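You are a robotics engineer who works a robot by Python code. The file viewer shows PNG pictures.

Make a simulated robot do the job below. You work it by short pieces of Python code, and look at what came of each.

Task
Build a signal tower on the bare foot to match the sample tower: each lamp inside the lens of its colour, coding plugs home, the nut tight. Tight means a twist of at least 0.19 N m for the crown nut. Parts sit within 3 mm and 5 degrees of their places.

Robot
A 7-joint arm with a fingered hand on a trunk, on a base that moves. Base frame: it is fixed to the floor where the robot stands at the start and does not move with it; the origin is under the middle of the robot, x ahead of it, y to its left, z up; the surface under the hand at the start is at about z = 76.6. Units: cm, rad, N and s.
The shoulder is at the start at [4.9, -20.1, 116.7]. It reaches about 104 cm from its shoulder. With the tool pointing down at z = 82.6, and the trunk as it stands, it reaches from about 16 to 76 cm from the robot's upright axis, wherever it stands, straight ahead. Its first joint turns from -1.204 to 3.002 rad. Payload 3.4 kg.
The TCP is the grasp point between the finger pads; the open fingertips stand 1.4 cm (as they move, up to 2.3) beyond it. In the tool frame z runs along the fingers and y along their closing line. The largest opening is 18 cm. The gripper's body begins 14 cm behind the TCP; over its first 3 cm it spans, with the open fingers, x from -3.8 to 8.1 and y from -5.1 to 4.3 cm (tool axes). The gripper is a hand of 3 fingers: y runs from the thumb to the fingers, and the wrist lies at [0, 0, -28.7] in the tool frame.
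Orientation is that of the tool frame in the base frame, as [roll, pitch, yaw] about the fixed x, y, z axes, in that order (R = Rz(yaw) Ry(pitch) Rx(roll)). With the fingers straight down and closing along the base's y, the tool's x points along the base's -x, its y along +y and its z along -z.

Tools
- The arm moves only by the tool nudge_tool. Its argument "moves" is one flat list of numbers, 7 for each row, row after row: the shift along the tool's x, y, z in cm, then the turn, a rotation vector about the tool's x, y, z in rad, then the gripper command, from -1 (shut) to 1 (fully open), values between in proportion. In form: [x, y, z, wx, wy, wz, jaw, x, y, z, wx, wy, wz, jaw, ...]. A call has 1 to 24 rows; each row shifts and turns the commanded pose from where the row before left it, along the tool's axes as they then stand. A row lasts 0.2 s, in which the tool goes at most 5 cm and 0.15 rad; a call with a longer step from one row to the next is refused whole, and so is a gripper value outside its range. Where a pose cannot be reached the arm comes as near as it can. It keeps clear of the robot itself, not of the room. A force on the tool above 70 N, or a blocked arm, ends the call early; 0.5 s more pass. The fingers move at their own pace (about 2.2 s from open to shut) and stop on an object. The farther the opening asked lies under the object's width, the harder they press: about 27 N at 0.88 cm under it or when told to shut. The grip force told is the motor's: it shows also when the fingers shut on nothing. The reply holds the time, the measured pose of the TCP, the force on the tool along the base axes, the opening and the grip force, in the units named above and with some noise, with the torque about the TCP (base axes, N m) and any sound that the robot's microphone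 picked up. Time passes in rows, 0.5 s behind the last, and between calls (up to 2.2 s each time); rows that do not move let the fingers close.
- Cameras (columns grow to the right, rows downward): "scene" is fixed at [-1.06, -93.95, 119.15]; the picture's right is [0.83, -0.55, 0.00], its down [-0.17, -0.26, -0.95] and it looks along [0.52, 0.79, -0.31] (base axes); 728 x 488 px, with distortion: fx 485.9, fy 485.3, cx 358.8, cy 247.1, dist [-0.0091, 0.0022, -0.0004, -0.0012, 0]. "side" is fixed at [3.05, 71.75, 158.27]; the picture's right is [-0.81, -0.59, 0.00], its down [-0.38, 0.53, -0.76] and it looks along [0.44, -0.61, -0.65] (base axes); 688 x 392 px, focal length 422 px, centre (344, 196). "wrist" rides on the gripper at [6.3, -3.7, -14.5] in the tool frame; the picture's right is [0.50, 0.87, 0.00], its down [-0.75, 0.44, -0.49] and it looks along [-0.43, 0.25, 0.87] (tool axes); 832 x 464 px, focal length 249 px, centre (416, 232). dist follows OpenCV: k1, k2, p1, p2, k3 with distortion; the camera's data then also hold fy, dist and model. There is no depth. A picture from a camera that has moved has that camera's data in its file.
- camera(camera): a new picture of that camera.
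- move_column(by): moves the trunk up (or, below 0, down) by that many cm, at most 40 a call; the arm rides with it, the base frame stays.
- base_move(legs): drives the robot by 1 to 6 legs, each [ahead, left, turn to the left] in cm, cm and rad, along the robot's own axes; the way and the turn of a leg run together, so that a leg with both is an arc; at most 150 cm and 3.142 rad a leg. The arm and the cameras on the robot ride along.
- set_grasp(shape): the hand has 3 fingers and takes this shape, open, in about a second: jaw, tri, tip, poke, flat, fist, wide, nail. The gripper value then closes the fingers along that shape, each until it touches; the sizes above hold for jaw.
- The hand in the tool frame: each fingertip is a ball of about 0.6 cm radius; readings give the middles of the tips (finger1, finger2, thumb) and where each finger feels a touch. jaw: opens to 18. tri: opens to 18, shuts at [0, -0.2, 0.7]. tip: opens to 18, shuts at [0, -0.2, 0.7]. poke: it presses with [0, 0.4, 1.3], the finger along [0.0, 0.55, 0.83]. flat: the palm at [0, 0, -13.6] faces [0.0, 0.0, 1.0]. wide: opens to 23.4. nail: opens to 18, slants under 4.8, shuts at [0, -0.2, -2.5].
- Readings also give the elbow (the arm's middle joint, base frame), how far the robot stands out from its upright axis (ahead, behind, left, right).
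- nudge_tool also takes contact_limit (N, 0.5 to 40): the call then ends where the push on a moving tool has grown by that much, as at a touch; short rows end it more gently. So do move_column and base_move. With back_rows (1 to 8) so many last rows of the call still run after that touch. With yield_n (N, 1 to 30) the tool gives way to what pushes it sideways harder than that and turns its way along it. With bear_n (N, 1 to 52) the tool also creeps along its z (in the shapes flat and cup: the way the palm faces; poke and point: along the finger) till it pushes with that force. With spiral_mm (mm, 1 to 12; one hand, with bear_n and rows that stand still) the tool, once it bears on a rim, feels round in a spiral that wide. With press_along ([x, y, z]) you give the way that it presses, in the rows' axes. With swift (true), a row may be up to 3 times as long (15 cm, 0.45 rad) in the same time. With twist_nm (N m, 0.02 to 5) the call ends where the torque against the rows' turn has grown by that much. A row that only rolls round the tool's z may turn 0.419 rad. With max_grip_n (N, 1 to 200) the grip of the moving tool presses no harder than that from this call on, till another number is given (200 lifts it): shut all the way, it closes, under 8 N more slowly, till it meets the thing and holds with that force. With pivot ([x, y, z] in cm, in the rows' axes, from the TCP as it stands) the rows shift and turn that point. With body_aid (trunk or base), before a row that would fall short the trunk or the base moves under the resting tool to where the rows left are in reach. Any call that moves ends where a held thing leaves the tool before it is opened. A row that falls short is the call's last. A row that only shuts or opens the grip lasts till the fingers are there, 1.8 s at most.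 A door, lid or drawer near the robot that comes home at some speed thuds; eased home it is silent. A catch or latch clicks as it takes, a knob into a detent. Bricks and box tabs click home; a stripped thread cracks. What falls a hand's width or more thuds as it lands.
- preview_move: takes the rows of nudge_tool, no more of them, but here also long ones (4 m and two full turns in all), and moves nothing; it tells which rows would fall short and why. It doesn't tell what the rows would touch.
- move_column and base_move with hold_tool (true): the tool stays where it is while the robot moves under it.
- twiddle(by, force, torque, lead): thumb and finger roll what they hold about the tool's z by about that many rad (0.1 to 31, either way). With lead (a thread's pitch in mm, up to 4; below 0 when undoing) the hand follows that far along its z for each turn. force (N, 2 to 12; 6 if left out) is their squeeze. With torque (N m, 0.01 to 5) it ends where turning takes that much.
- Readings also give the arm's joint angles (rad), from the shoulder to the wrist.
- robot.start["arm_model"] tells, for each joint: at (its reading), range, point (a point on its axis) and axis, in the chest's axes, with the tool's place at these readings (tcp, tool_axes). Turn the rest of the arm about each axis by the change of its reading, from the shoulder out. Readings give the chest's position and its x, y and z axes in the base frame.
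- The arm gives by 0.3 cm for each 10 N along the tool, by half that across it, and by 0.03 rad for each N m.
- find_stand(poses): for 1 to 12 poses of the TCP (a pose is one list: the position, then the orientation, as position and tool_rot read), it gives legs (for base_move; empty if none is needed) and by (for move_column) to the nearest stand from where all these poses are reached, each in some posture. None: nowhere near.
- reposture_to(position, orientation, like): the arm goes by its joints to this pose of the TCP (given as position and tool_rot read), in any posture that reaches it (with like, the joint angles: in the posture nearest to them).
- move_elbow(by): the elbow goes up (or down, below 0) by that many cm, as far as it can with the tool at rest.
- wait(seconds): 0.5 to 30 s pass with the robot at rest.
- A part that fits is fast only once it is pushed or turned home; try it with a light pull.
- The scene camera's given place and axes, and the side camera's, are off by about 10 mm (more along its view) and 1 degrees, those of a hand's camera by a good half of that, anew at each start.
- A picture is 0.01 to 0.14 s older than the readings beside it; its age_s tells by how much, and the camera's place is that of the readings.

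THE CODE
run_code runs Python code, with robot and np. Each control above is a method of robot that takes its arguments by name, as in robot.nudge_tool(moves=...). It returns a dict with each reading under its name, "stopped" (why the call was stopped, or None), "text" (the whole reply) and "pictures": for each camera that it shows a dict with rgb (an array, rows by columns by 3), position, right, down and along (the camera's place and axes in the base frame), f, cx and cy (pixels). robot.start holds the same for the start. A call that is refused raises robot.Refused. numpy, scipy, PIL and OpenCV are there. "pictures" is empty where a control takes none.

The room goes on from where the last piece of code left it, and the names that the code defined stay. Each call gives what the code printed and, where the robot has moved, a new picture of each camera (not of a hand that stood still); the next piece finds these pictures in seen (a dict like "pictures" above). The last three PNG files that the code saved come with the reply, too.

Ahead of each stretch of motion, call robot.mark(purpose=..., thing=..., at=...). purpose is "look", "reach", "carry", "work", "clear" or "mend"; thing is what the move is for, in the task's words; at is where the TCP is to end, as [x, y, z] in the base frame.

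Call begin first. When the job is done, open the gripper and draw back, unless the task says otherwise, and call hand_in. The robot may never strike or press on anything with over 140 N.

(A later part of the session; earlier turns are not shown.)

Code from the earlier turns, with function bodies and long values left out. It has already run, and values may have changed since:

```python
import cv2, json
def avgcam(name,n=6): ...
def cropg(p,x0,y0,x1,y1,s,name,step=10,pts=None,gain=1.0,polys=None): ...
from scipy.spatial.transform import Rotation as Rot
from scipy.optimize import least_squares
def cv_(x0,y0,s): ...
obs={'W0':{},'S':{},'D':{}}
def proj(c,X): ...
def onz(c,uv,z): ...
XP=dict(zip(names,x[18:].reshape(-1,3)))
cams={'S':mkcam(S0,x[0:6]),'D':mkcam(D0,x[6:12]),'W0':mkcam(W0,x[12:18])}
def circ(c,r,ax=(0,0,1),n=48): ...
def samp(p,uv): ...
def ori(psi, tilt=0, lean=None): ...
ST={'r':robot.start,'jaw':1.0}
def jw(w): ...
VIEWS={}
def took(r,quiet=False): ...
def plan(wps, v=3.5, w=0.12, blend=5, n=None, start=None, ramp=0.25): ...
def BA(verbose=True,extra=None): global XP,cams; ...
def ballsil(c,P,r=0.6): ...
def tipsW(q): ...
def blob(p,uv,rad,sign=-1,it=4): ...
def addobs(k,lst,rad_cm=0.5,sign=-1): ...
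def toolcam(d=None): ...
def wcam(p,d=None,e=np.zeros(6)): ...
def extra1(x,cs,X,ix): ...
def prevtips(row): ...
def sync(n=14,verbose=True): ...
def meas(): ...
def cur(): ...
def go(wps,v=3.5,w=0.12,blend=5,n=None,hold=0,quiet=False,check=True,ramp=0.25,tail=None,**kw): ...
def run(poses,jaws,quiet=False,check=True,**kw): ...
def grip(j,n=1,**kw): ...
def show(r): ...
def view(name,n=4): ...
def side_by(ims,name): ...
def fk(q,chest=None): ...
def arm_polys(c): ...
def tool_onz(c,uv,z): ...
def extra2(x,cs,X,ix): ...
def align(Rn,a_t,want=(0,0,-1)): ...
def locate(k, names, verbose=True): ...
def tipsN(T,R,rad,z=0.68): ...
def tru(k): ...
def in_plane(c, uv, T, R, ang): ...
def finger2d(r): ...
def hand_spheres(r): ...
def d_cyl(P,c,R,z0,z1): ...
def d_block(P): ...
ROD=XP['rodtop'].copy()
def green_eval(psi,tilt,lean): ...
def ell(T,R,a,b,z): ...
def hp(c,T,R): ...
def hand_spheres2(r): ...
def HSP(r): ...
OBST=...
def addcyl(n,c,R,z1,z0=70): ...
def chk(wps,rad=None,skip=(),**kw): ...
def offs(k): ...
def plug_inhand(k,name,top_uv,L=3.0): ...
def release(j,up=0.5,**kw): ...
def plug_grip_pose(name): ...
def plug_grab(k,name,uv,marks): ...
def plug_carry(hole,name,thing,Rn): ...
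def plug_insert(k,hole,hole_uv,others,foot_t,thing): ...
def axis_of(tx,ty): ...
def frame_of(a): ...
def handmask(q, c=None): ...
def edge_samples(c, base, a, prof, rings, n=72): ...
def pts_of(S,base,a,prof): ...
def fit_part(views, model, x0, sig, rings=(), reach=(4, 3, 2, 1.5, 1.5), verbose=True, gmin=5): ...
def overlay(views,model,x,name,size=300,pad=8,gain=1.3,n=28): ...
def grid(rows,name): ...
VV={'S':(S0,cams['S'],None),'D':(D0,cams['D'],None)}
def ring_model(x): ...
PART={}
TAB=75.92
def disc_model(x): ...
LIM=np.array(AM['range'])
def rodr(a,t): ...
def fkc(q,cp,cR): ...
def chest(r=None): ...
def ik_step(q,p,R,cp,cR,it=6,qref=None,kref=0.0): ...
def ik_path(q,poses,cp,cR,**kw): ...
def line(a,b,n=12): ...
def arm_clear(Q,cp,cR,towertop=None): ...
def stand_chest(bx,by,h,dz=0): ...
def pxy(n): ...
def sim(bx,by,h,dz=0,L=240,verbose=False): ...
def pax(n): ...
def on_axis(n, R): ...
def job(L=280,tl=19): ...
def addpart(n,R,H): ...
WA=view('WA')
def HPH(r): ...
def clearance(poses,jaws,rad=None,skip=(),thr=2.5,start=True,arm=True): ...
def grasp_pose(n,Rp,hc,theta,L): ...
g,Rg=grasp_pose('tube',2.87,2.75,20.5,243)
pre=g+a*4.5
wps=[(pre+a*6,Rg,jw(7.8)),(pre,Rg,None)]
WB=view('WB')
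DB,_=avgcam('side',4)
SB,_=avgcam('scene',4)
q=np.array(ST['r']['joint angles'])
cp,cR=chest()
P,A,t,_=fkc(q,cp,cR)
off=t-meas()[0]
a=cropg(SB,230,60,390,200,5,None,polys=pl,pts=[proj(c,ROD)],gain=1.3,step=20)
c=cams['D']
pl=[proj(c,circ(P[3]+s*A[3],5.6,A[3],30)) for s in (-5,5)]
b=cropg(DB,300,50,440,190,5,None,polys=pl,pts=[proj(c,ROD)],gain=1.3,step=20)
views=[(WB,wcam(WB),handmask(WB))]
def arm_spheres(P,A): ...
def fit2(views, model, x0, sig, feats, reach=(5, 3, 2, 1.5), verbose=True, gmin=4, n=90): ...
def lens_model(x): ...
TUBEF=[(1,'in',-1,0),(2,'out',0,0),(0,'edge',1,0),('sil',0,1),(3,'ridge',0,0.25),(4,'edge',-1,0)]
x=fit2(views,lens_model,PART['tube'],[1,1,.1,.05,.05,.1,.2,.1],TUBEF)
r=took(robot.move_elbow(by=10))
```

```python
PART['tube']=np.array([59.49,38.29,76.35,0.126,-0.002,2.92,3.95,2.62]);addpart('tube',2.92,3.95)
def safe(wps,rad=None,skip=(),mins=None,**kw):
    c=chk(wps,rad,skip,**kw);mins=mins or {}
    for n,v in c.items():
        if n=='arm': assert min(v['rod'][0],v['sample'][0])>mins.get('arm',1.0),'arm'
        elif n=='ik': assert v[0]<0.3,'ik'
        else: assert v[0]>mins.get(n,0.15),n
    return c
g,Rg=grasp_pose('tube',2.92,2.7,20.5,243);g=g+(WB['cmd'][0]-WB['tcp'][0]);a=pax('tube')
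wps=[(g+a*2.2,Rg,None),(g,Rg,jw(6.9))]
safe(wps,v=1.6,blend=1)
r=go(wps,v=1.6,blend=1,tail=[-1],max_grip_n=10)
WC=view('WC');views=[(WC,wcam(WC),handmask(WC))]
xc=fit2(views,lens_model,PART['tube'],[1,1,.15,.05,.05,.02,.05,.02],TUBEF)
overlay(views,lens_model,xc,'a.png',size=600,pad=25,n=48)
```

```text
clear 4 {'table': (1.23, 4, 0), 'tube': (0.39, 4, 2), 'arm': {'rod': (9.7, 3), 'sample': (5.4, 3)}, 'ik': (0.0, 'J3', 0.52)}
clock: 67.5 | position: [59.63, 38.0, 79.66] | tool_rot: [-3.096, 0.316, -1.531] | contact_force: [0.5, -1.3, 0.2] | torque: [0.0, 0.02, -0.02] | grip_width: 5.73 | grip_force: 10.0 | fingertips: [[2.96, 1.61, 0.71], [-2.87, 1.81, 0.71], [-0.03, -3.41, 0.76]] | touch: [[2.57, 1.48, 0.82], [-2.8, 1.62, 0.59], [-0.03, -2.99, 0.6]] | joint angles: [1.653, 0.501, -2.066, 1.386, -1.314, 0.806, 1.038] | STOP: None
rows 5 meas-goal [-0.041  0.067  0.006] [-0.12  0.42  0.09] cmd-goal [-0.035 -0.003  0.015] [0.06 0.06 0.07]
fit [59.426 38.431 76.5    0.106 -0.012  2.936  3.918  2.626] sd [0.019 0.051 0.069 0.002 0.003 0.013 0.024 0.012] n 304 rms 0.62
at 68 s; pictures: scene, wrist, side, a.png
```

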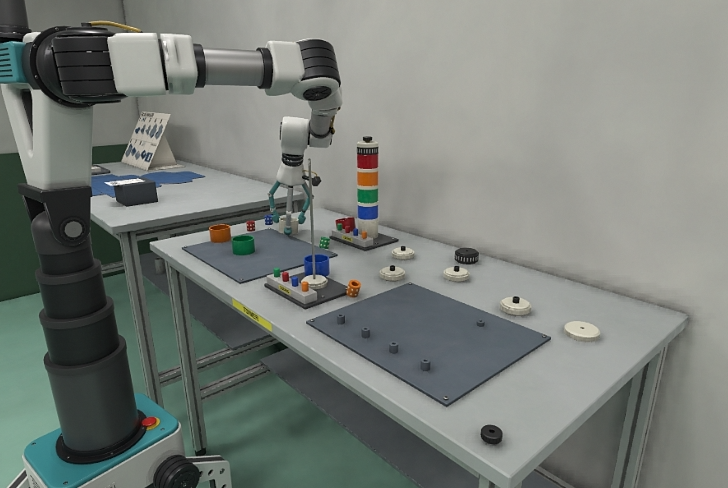

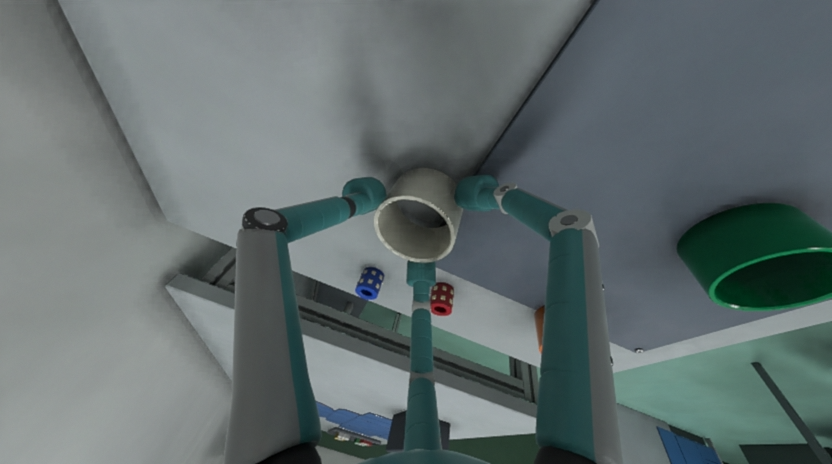

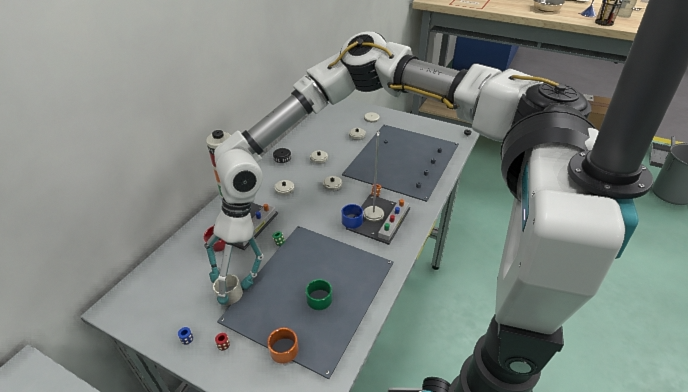

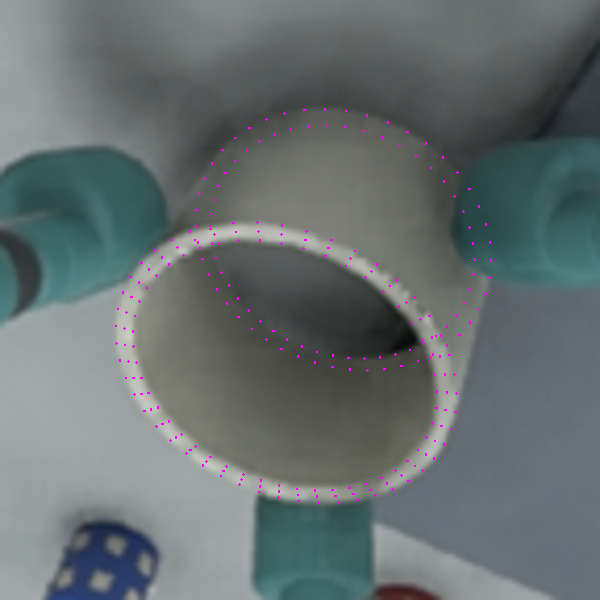

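```python
def to_tool(x,q):
    T,R=q['tcp'];return R.T@(np.array(x[:3])-T),R.T@axis_of(x[3],x[4])
def to_world(h,q,rest):
    T,R=q['tcp'];b=T+R@h[0];a=R@h[1];return np.r_[b,a[0]/a[2],a[1]/a[2],rest]
def place_pose(h,base,L):
    # tool pose that stands the held part upright with its base point at base; finger1 points along L
    R=align(ori(L-150),h[1],(0,0,1));return np.array(base,float)-R@h[0],R
def tiltinfo(h): return 'tilt %.1f toward tool angle %.0f, base %s'%(np.degrees(np.arccos(-h[1][2])),np.degrees(np.arctan2(-h[1][1],-h[1][0])),h[0].round(2))
H=to_tool(xc,WC);print(tiltinfo(H));OBST.pop('tube')
top,Rt=place_pose(H,[*ROD[:2],ROD[2]+1.0],245);pc,Rc=cur()
bot,_=place_pose(H,[*ROD[:2],77.7],245)
print(clearance([(top+(bot-top)*t,Rt) for t in np.linspace(0,1,15)],[0]*15,rad=3.45,start=False))
wps=[(pc+[0,0,9],Rc,None),(top+[3,9,2.5],Rt,None),(top+[0,0,2],Rt,None),(top,Rt,None)]
safe(wps,rad=3.45,v=4,blend=[6,7,1.5])
robot.mark(purpose='carry',thing='white base tube of the tower',at=[float(v) for v in bot])
r=go(wps,v=4,blend=[6,7,1.5],hold=1,max_grip_n=12)
WD=view('WD');c=wcam(WD);views=[(WD,c,handmask(WD))];SD,_=avgcam('scene',4);DD,_=avgcam('side',4)
xd=fit2(views,lens_model,to_world(H,WD,xc[5:]),[1,1,.15,.05,.05,.02,.05,.02],TUBEF);H2=to_tool(xd,WD);print(tiltinfo(H2))
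cropg(WD,330,130,560,290,5.5,'a.png',pts=[proj(c,XP[n]) for n in XP if (XP[n]-c['C'])@c['R'][:,2]>1],gain=1.2)
overlay([(SD,cams['S'],None),(DD,cams['D'],None)],lens_model,xd,'b.png',size=500,pad=14,n=24)
```

```text
tilt 19.2 toward tool angle 27, base [0.56 0.33 3.13]
{'rod': (0.8, 14, 20), 'block': (2.04, 14, 10), 'basedisc': (0.88, 14, 0), 'pO': (2.02, 14, 10), 'lensB': (1.93, 14, 2)}
clear 20 {'table': (1.42, 0, 0), 'arm': {'rod': (10.2, 0), 'sample': (5.4, 0)}, 'ik': (0.0, 'J6', 0.25)}
clock: 72.2 | position: [46.08, -4.0, 108.49] | tool_rot: [-2.988, 0.296, -1.465] | contact_force: [1.7, 0.0, 0.4] | torque: [-0.04, 0.01, -0.03] | grip_width: 5.72 | grip_force: 12.2 | fingertips: [[2.85, 1.67, 0.53], [-2.94, 1.75, 0.7], [-0.03, -3.41, 0.76]] | touch: [[2.51, 1.44, 0.77], [-2.67, 1.46, 0.58], [-0.01, -3.08, 0.58]] | joint angles: [2.281, 1.726, -1.773, 2.054, -1.283, 1.721, 0.632] | STOP: None
rows 21 meas-goal [ 0.026  0.046 -0.107] [-0.14  0.1  -0.25] cmd-goal [0.004 0.044 0.044] [-0.01 -0.01 -0.11]
fit [ 46.277  -3.571 105.393   0.001  -0.007   2.942   3.887   2.634] sd [0.013 0.05  0.071 0.002 0.003 0.013 0.023 0.012] n 301 rms 0.63
tilt 18.7 toward tool angle 27, base [0.51 0.23 3.08]
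at 72 s; pictures: scene, wrist, side, a.png, b.png
```

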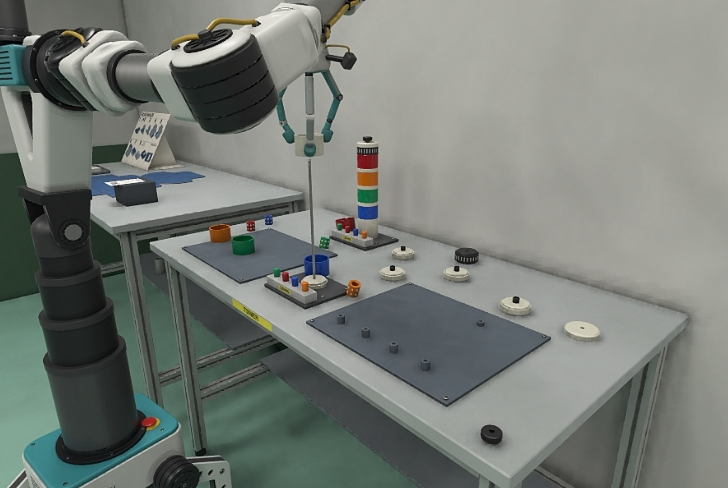

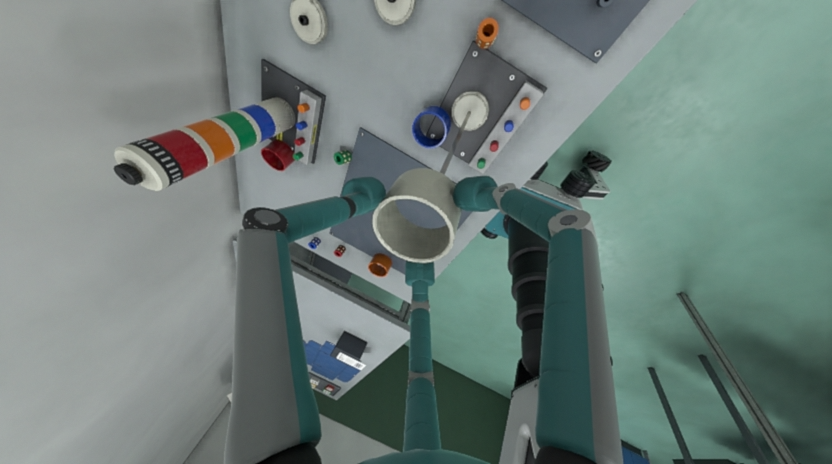

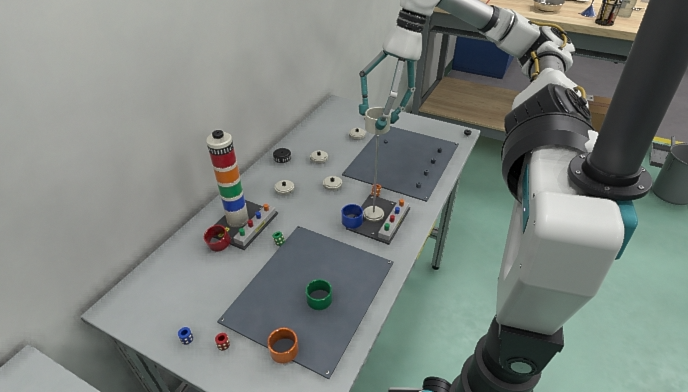

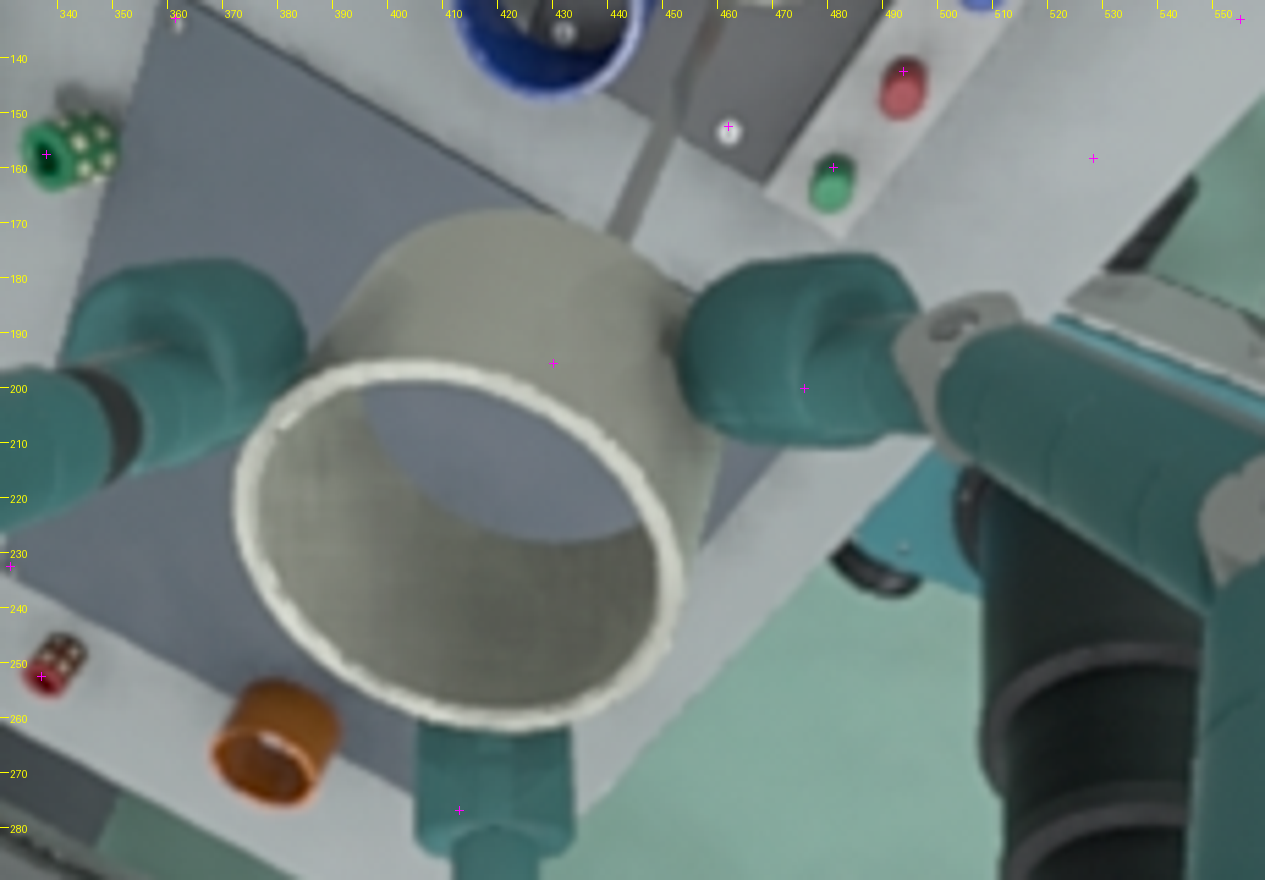

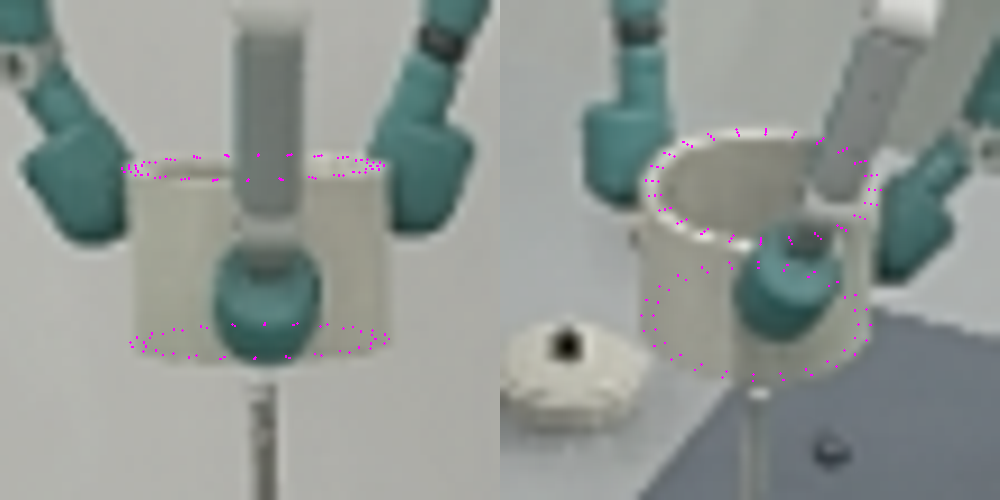

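```python
def base_model(x): return np.array([x[0],x[1],0]),np.array([0,0,1.]),[(x[2],76.75),(x[2],x[3]),(x[4],x[3]),(x[4],x[5]),(0.3,x[5]),(0.3,x[5]+6)]
vs=[VV[k] for k in ['S','D','W0','W5','W7','W9','W12','W18','W3']]
BASEF=[(1,'in',-1,0),(1,'in',1,0),(0,'edge',1,0),('sil',0,1),(3,'in',1,0),(3,'in',-1,0),('sil',4,5)]
xb=fit2(vs,base_model,[*ROD[:2],2.9,77.75,2.55,78.06],[.2,.2,.1,.2,.1,.1],BASEF,reach=(2,1.5,1.2))
overlay([vs[i] for i in (0,3,5,6)],base_model,xb,'a.png',size=380,pad=3,n=24,gain=1.0)
H=H2
top,Rt=place_pose(H,[*ROD[:2],ROD[2]+1.0],245);low,_=place_pose(H,[*xb[:2],79.0],245)
o=0.45*np.array([np.cos(np.radians(245)),np.sin(np.radians(245)),0])
wps=[(top+o-[0,0,6],Rt,None),(low+o+[0,0,3],Rt,None),(low,Rt,None)]
safe(wps,rad=3.45,v=3,blend=2,mins={'rod':0.4})
r=go(wps,v=3,blend=2,hold=2)
WE=view('WE');c=wcam(WE);views=[(WE,c,handmask(WE))];SE,_=avgcam('scene',4);DE,_=avgcam('side',4)
xe=fit2(views,lens_model,to_world(H,WE,xc[5:]),[1,1,.15,.05,.05,.02,.05,.02],TUBEF);H2=to_tool(xe,WE);print(tiltinfo(H2))
pl=[proj(c,circ([*xb[:2],h],r_,n=40)) for r_,h in base_model(xb)[2][:4]]
cropg(WE,340,120,520,280,7,'b.png',polys=pl,gain=1.2)
```

```text
fit [46.193 -3.72   2.955 77.533  2.621 77.959] sd [0.004 0.004 0.004 0.008 0.004 0.008] n 1707 rms 0.68
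clear 12 {'rod': (0.75, 12, 20), 'basedisc': (1.99, 12, 0), 'lensB': (2.39, 12, 2), 'arm': {'rod': (6.3, 11), 'sample': (39.9, 11)}, 'ik': (0.0, 'J3', 0.28)}
clock: 75.0 | position: [45.93, -4.14, 82.11] | tool_rot: [-2.993, 0.287, -1.459] | contact_force: [0.3, -0.9, -0.2] | mean force: [0.06, 0.09, -0.13] | torque: [-0.03, 0.0, 0.03] | grip_width: 5.72 | grip_force: 11.5 | fingertips: [[2.81, 1.64, 0.62], [-2.98, 1.7, 0.7], [-0.03, -3.41, 0.76]] | touch: [[2.54, 1.41, 0.8], [-2.72, 1.5, 0.57], [-0.05, -3.02, 0.57]] | joint angles: [1.958, 1.805, -2.232, 2.061, -1.607, 1.052, 0.449] | STOP: None
rows 14 meas-goal [-0.063 -0.012  0.01 ] [-0.13  0.29  0.21] cmd-goal [-0.028 -0.048  0.034] [-0.01 -0.02  0.05]
fit [46.173 -3.801 79.046  0.002 -0.005  2.939  3.929  2.625] sd [0.014 0.049 0.071 0.002 0.003 0.013 0.025 0.012] n 285 rms 0.72
tilt 18.2 toward tool angle 27, base [0.57 0.17 3.03]
at 75 s; pictures: scene, wrist, side, a.png, b.png
```

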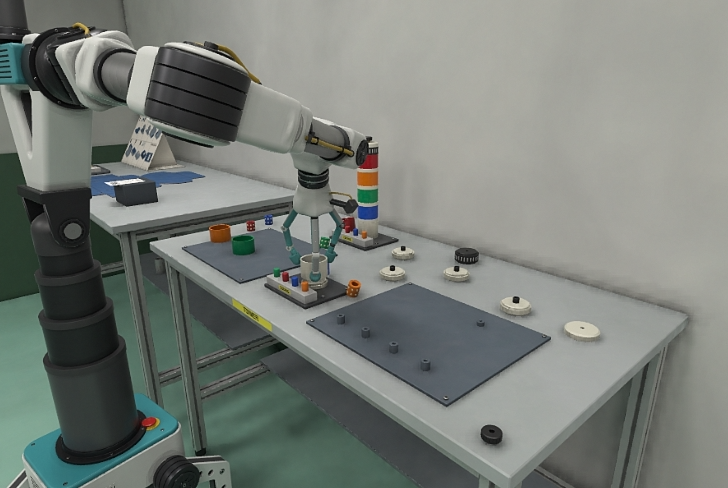

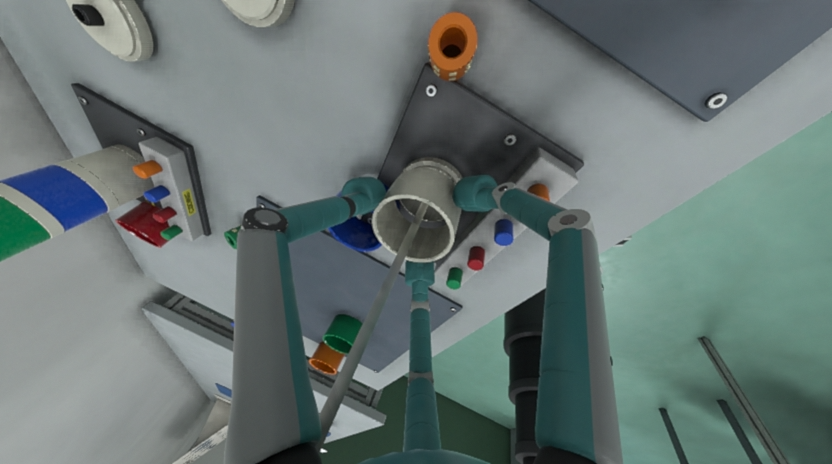

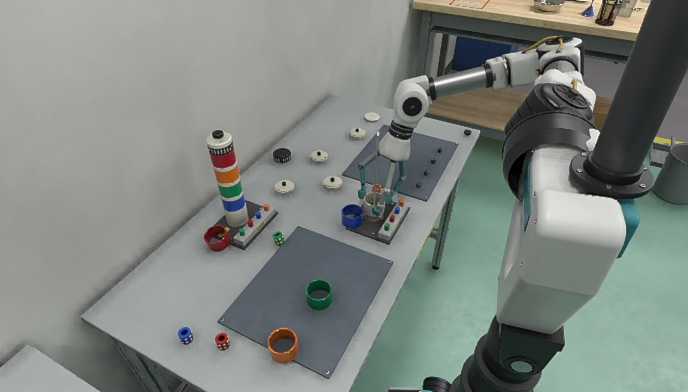

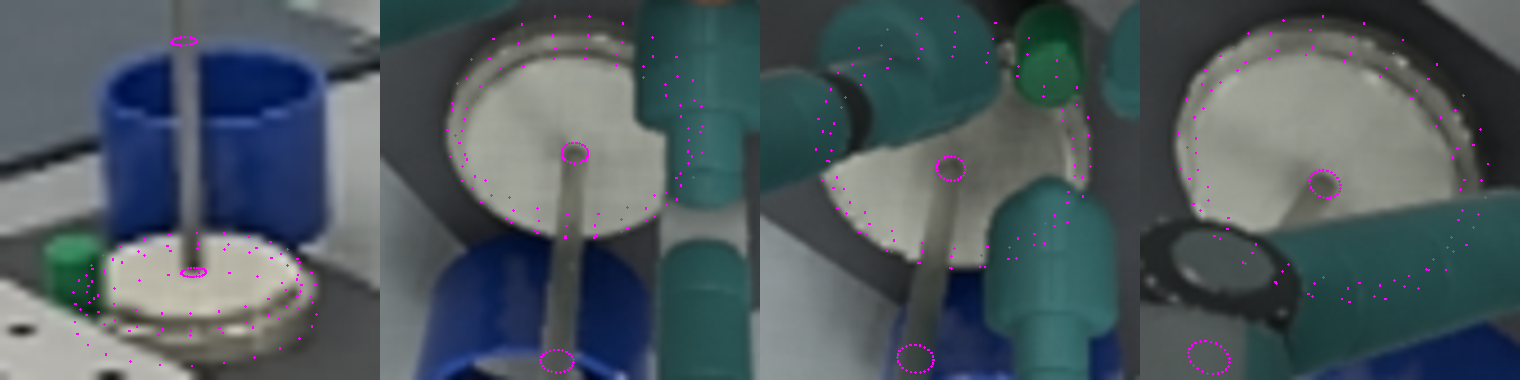

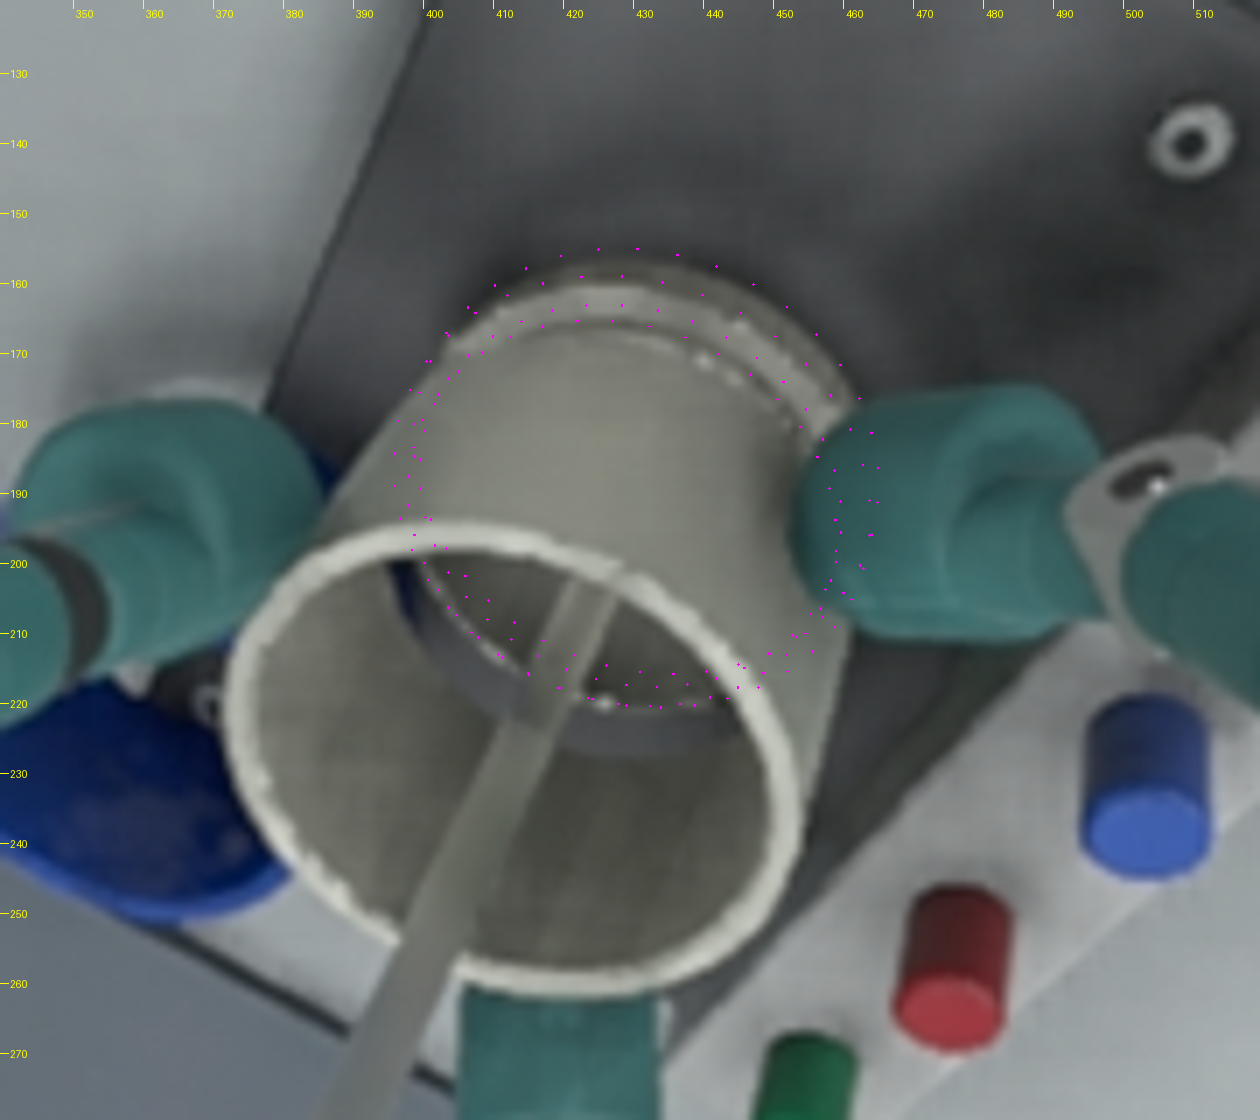

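```python
def addscrews(k,lst):
    q=VIEWS[k];c=wcam(q);obs.setdefault(k,{});m=handmask(q)
    for n in lst:
        uv=proj(c,XP[n]);dep=(XP[n]-c['C'])@c['R'][:,2]
        if dep<3 or not(6<uv[0]<825 and 6<uv[1]<455) or m[int(uv[1]),int(uv[0])]: continue
        s=249/dep;b=blob(q,uv,max(4,0.75*s),+1,it=3)
        obs[k][n]=b;print(n,np.round(np.array(b)-uv,1),end='; ')
    print()
addscrews('WE',['s1','s3','R_nl','L_nr'])
f=cv_(340,120,7)
for n,uv in dict(hB=f(1147,833),hC=f(947,1015)).items(): print(n,onz(wcam(WE),uv,80.47)-XP[n])
Tt,Rt_=locate('WE',list(obs['WE']));obs.pop('WE')
def base_fit(q,z_ring,R_ring,feats,extra_prof=None,x0=None):
    mdl=lambda x:(np.array([x[0],x[1],0]),np.array([0,0,1.]),[(R_ring,z_ring),(0.26,z_ring+4),(0.26,z_ring+14)])
    return fit2([(q,wcam(q),handmask(q))],mdl,ROD[:2] if x0 is None else x0,[.3,.3],feats,reach=(3,2,1.5)),mdl
m=handmask(WE);cv2.fillConvexPoly(m,cv2.convexHull(np.concatenate([proj(wcam(WE),circ(np.array(xe[:3])+h*axis_of(*xe[3:5]),2.98,axis_of(*xe[3:5]))) for h in(0,3.95)]).round().astype(np.int32)),1)
mdl=lambda x:(np.array([x[0],x[1],0]),np.array([0,0,1.]),[(2.955,77.533),(0.26,82),(0.26,92)])
xx=fit2([(WE,wcam(WE),m)],mdl,xb[:2],[.3,.3],[(0,'in',1,0),('sil',1,2)],reach=(2.5,1.5,1.2))
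print('by disc edge',xx-xe[:2],'by screws',xb[:2]-(Tt+Rt_@H2[0])[:2])
overlay([(SE,cams['S'],None),(DE,cams['D'],None)],lens_model,xe,'b.png',size=500,pad=14,n=24)
```

```text
s1 [0.7 0.5]; s3 [-0.1  2.2]; R_nl [2.  2.2]; L_nr [3.3 4.3]; 
hB [-0.122  0.086  1.682]
hC [-0.126  0.143  1.681]
locate WE true-meas [ 0.103 -0.026 -0.106] [-0.   -0.02 -0.04] true-cmd [ 0.067  0.011 -0.13 ] [-0.12  0.28  0.12] rms 1.78
fit [46.118 -3.639] sd [0.004 0.009] n 164 rms 0.71
by disc edge [-0.055  0.162] by screws [-0.084  0.107]
at 75 s; pictures: b.png
```

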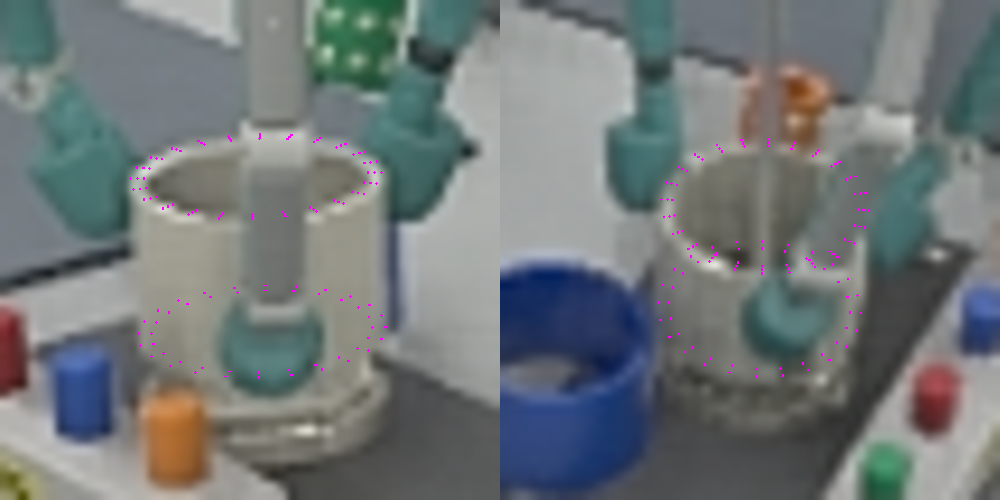

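```python
def lower(dxy,dzs,limit=4,R=None,**kw):
    pc,Rc=cur();xy=pc[:2]+dxy;R=Rc if R is None else R
    r=run([(np.r_[xy,pc[2]-d],R) for d in dzs],[ST['jaw']]*len(dzs),contact_limit=limit,**kw);return r
z0=meas()[0][2]
r=lower([-0.07,0.13],[0.4,0.75,1.0,1.2,1.35,1.5,1.62,1.62])
print('sunk',z0-meas()[0][2])
WF=view('WF');c=wcam(WF);views=[(WF,c,handmask(WF))];SF,_=avgcam('scene',4)
xf=fit2(views,lens_model,to_world(H2,WF,xc[5:]),[1,1,.15,.05,.05,.02,.05,.02],TUBEF[:2]+TUBEF[3:5]);print(tiltinfo(to_tool(xf,WF)))
seat=np.r_[xb[:2],77.55,0,0,xf[5:]]
side_by([cropg(WF,360,140,490,275,5,None,gain=1.2),overlay([(SF,cams['S'],None)],lens_model,seat,None,size=675,pad=10,n=16)[0]],'a.png')
```

```text
clock: 76.8 | position: [45.79, -4.09, 80.68] | tool_rot: [-2.989, 0.288, -1.46] | contact_force: [0.6, 0.2, 2.4] | torque: [-0.03, 0.02, 0.0] | grip_width: 5.8 | grip_force: 11.7 | fingertips: [[2.95, 1.57, 0.58], [-2.91, 1.49, 0.62], [0.05, -3.46, 0.57]] | touch: [[2.62, 1.36, 0.75], [-2.7, 1.43, 0.66], [0.03, -3.2, 0.59]] | joint angles: [1.861, 1.773, -2.199, 2.049, -1.607, 0.979, 0.454] | STOP: None
rows 8 meas-goal [-0.105 -0.043  0.166] [-0.04  0.09  0.04] cmd-goal [-0.002  0.027 -0.006] [-0.    0.01  0.03]
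sunk 1.4299999999999926
fit [46.081 -3.746 77.65  -0.001 -0.007  2.936  3.922  2.628] sd [0.017 0.057 0.073 0.003 0.003 0.014 0.048 0.013] n 216 rms 0.53
tilt 18.3 toward tool angle 27, base [0.56 0.13 3.01]
at 77 s; pictures: scene, wrist, side, a.png
```

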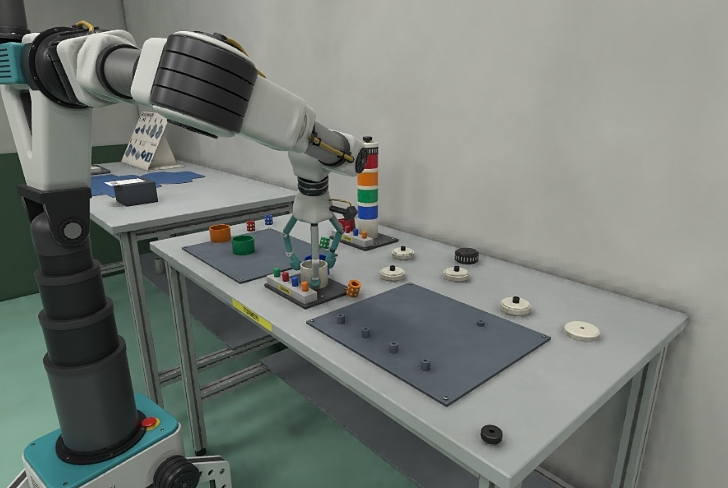

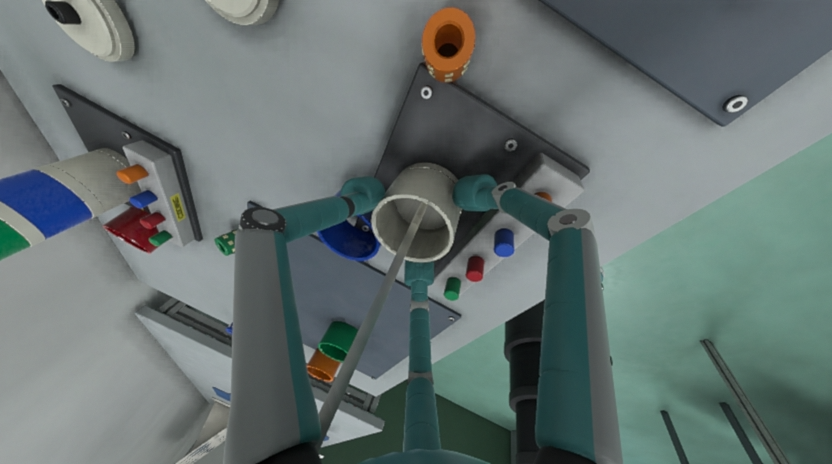

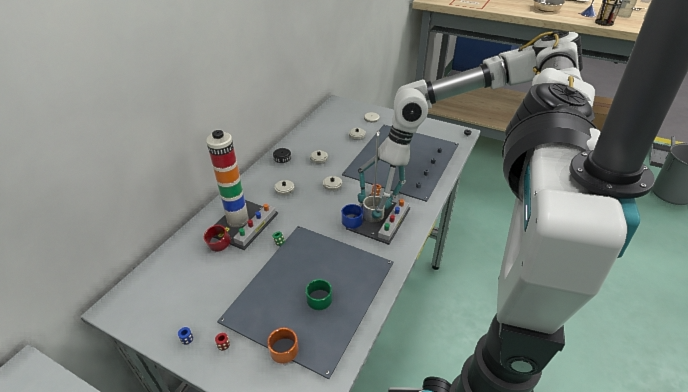

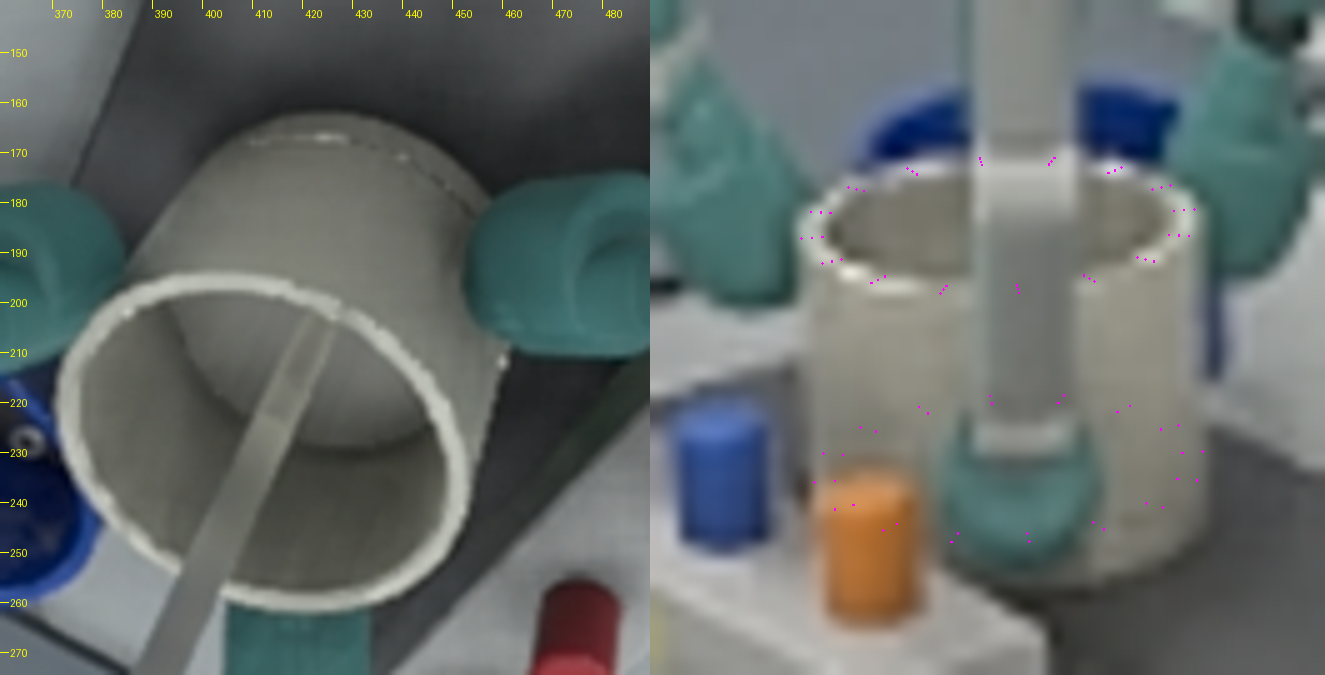

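```python
AX=np.array([46.19,-3.72]);ROD[:2]=AX
def tower(z): OBST['tower']=lambda P:d_cyl(P,AX,2.95,70,z)
tower(81.5);OBST.pop('basedisc')
def ldir(L): return np.array([np.cos(np.radians(L)),np.sin(np.radians(L)),0])
for n in ['d1','d2','d3','d4']:
    PART[n][2:5]=[TAB,0,0];addcyl(n,PART[n][:2],2.92,TAB+1.75);addcyl(n+'hub',PART[n][:2],0.55,TAB+2.8)
addcyl('buz',XP['buz'],2.92,78.9)
robot.mark(purpose='clear',thing='white base tube of the tower',at=[44.0,-14.0,86.0])
release(jw(7.3),up=0.12,quiet=True)
g,Rg=grasp_pose('d1',0.55,1.75+0.63+0.36,18.5,280);pre=g+[0,0,2.2]
pc,Rc=cur()
wps=[(pc+ldir(245)*0.5+[0,0,4.5],Rc,None),(pc+ldir(250)*9+[0,0,6],Rc,jw(6)),([55,-15,86.5],Rg,jw(3.5)),(pre+[-0.5,-0.3,2.5],Rg,jw(2.0)),(pre,Rg,None)]
safe(wps,v=3.2,blend=[2,4,5,1.5],mins={'tower':-0.3,'rod':0.4})
robot.mark(purpose='reach',thing='first deck disc',at=[float(v) for v in g])
r=go(wps,v=3.2,blend=[2,4,5,1.5],hold=2)
WG=view('WG');c=wcam(WG);views=[(WG,c,handmask(WG))]
cropg(WG,360,140,490,270,8,'a.png',gain=1.0,polys=[proj(c,circ([*PART['d1'][:2],TAB+h],r_,n=24)) for r_,h in [(2.92,0.45),(2.92,1.45),(2.6,1.75),(0.55,1.75),(0.55,2.8)]])
```

```text
clear 18 {'rod': (0.61, 0, 20), 'block': (1.39, 0, 10), 'table': (2.05, 0, 0), 'pO': (1.44, 0, 10), 'lensB': (1.88, 0, 2), 'tower': (0.45, 2, 2), 'd1': (2.06, 18, 0), 'd1hub': (1.33, 18, 0), 'arm': {'rod': (5.7, 0), 'sample': (31.1, 17)}, 'ik': (0.0, 'J3', 0.36)}
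clock: 82.3 | position: [64.21, -8.79, 81.55] | tool_rot: [-2.978, 0.279, -0.855] | contact_force: [0.4, -0.2, -0.3] | mean force: [-0.05, 0.19, 0.22] | torque: [-0.01, -0.01, -0.01] | grip_width: 1.9 | grip_force: 0.0 | fingertips: [[1.38, 0.83, 0.75], [-1.44, 0.91, 0.7], [0.05, -1.56, 0.71]] | joint angles: [1.665, 1.299, -2.063, 1.253, -1.061, 1.155, -0.618] | STOP: None
rows 20 meas-goal [0.191 0.13  0.021] [-0.05  0.11 -0.29] cmd-goal [ 0.021  0.026 -0.032] [ 0.14  0.08 -0.01]
at 82 s; pictures: scene, wrist, side, a.png
```

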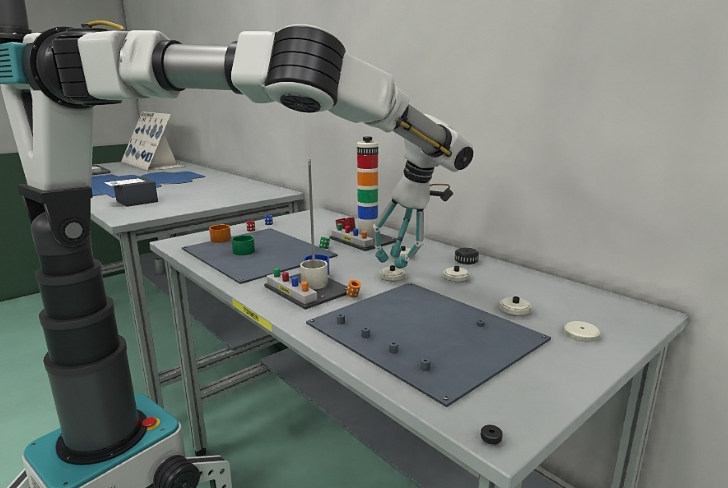

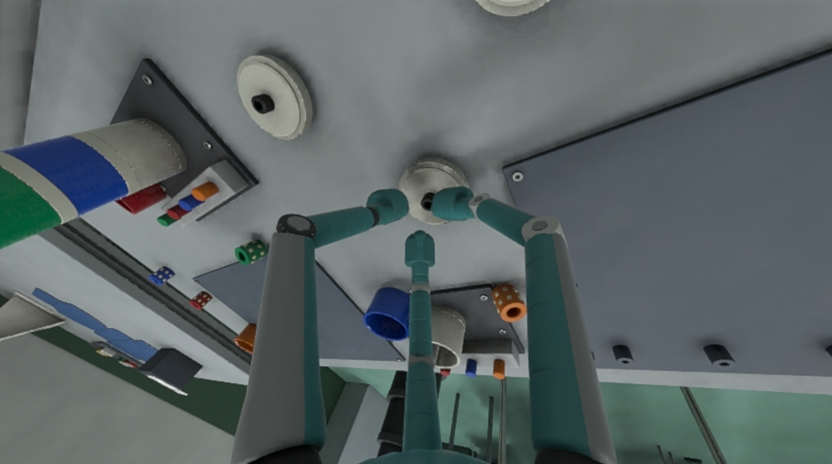

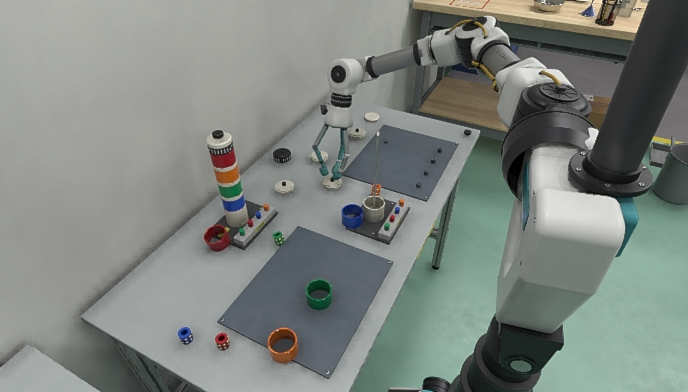

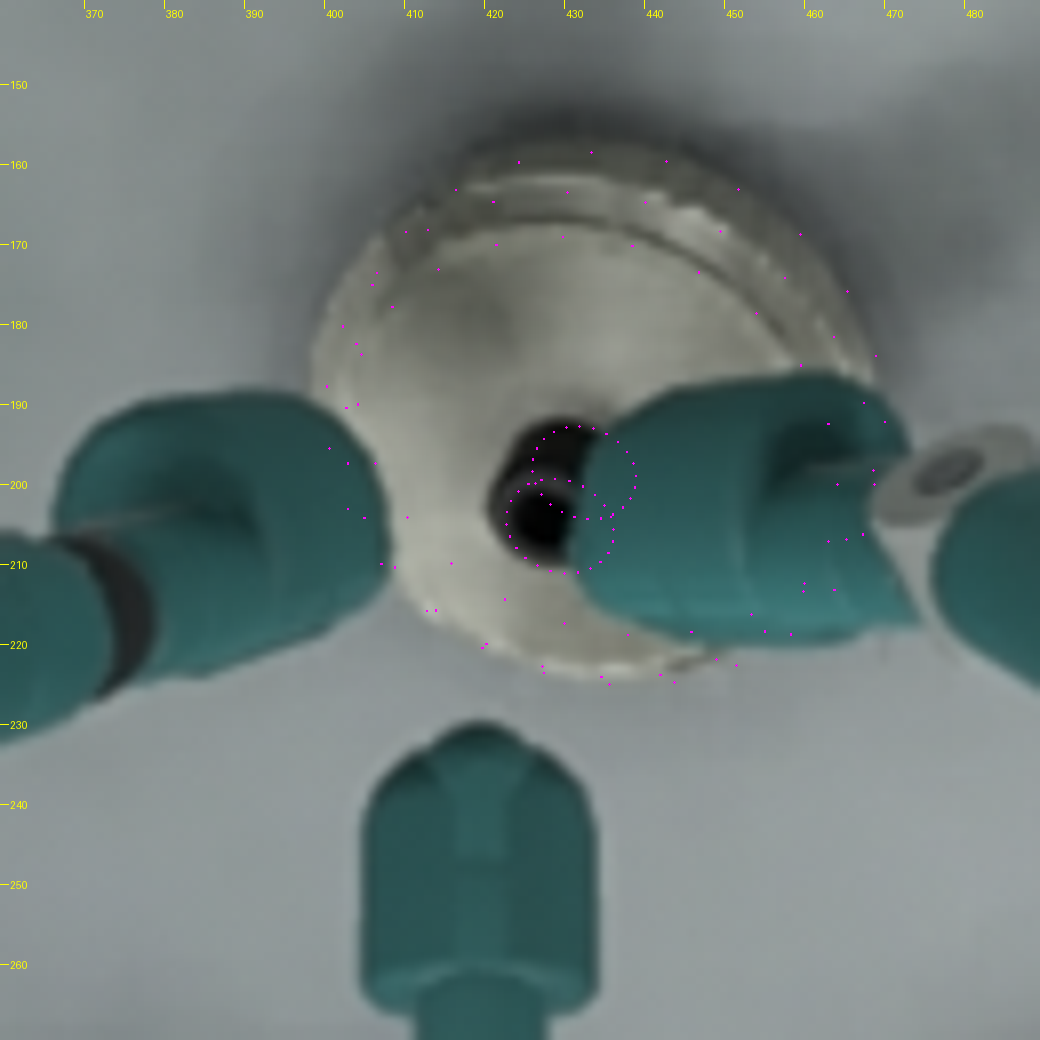

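```python
def disc_model(x): return np.array(x[:3]),axis_of(x[3],x[4]),[(x[5],x[6]),(x[5],x[7]),(x[8],x[9]),(x[10],x[9]),(x[10],x[11]),(x[12],x[11])]
DISCF=[(1,'in',1,0),(2,'in',1,0),(0,'edge',1,0),(2,'in',-1,0),('sil',0,1),(3,'out',1,0),(4,'out',-1,0),('sil',3,4,'out'),(5,'out',1,0)]
DDIM=[2.93,0.45,1.45,2.58,1.77,0.55,2.82,0.33]
for n,vs in [('d1',['W5','W7','W12','W18']),('d4',['W1','W2','W3']),('d2',['W5','W7','W18'])]:
    vv=[VV[k] for k in vs]+([views[0]] if n=='d2' else [])
    x=fit2(vv,disc_model,[*PART[n][:2],TAB,0,0]+DDIM,[.3,.3,.01,.002,.002,.1,.1,.1,.1,.1,.05,.1,.05],DISCF,reach=(3,2,1.5));PART[n]=x
xg=fit2(views,disc_model,[*PART['d1'][:2],TAB,0,0]+DDIM,[.3,.3,.05,.004,.004,.05,.1,.1,.05,.1,.05,.1,.05],DISCF,reach=(3,2,1.5))
side_by(overlay(views,disc_model,xg,None,size=700,pad=5,n=36,gain=1.0)+overlay(views,disc_model,PART['d2'],None,size=700,pad=5,n=36,gain=1.0),'a.png')
```

```text
fit [63.911 -8.695 75.923 -0.003 -0.001  2.937  0.581  1.47   2.612  1.832  0.573  2.872  0.243] sd [0.016 0.006 0.01  0.002 0.002 0.008 0.017 0.016 0.006 0.014 0.007 0.017 0.022] n 1277 rms 0.55
fit [ 73.489 -36.547  75.918  -0.003   0.001   2.976   0.488   1.355   2.62    1.726   0.59    2.755   0.287] sd [0.022 0.005 0.01  0.002 0.002 0.008 0.027 0.027 0.006 0.025 0.007 0.027 0.015] n 934 rms 0.68
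fit [75.028  1.352 75.918 -0.004 -0.002  2.941  0.441  1.345  2.62   1.724  0.58   2.781  0.276] sd [0.006 0.007 0.01  0.002 0.002 0.007 0.014 0.014 0.005 0.011 0.008 0.016 0.019] n 1278 rms 0.58
fit [64.083 -8.584 75.936  0.002  0.     2.984  0.553  1.402  2.636  1.801  0.582  2.796  0.31 ] sd [0.035 0.031 0.049 0.004 0.004 0.02  0.058 0.055 0.013 0.053 0.015 0.055 0.025] n 223 rms 0.58
at 82 s; pictures: a.png
```

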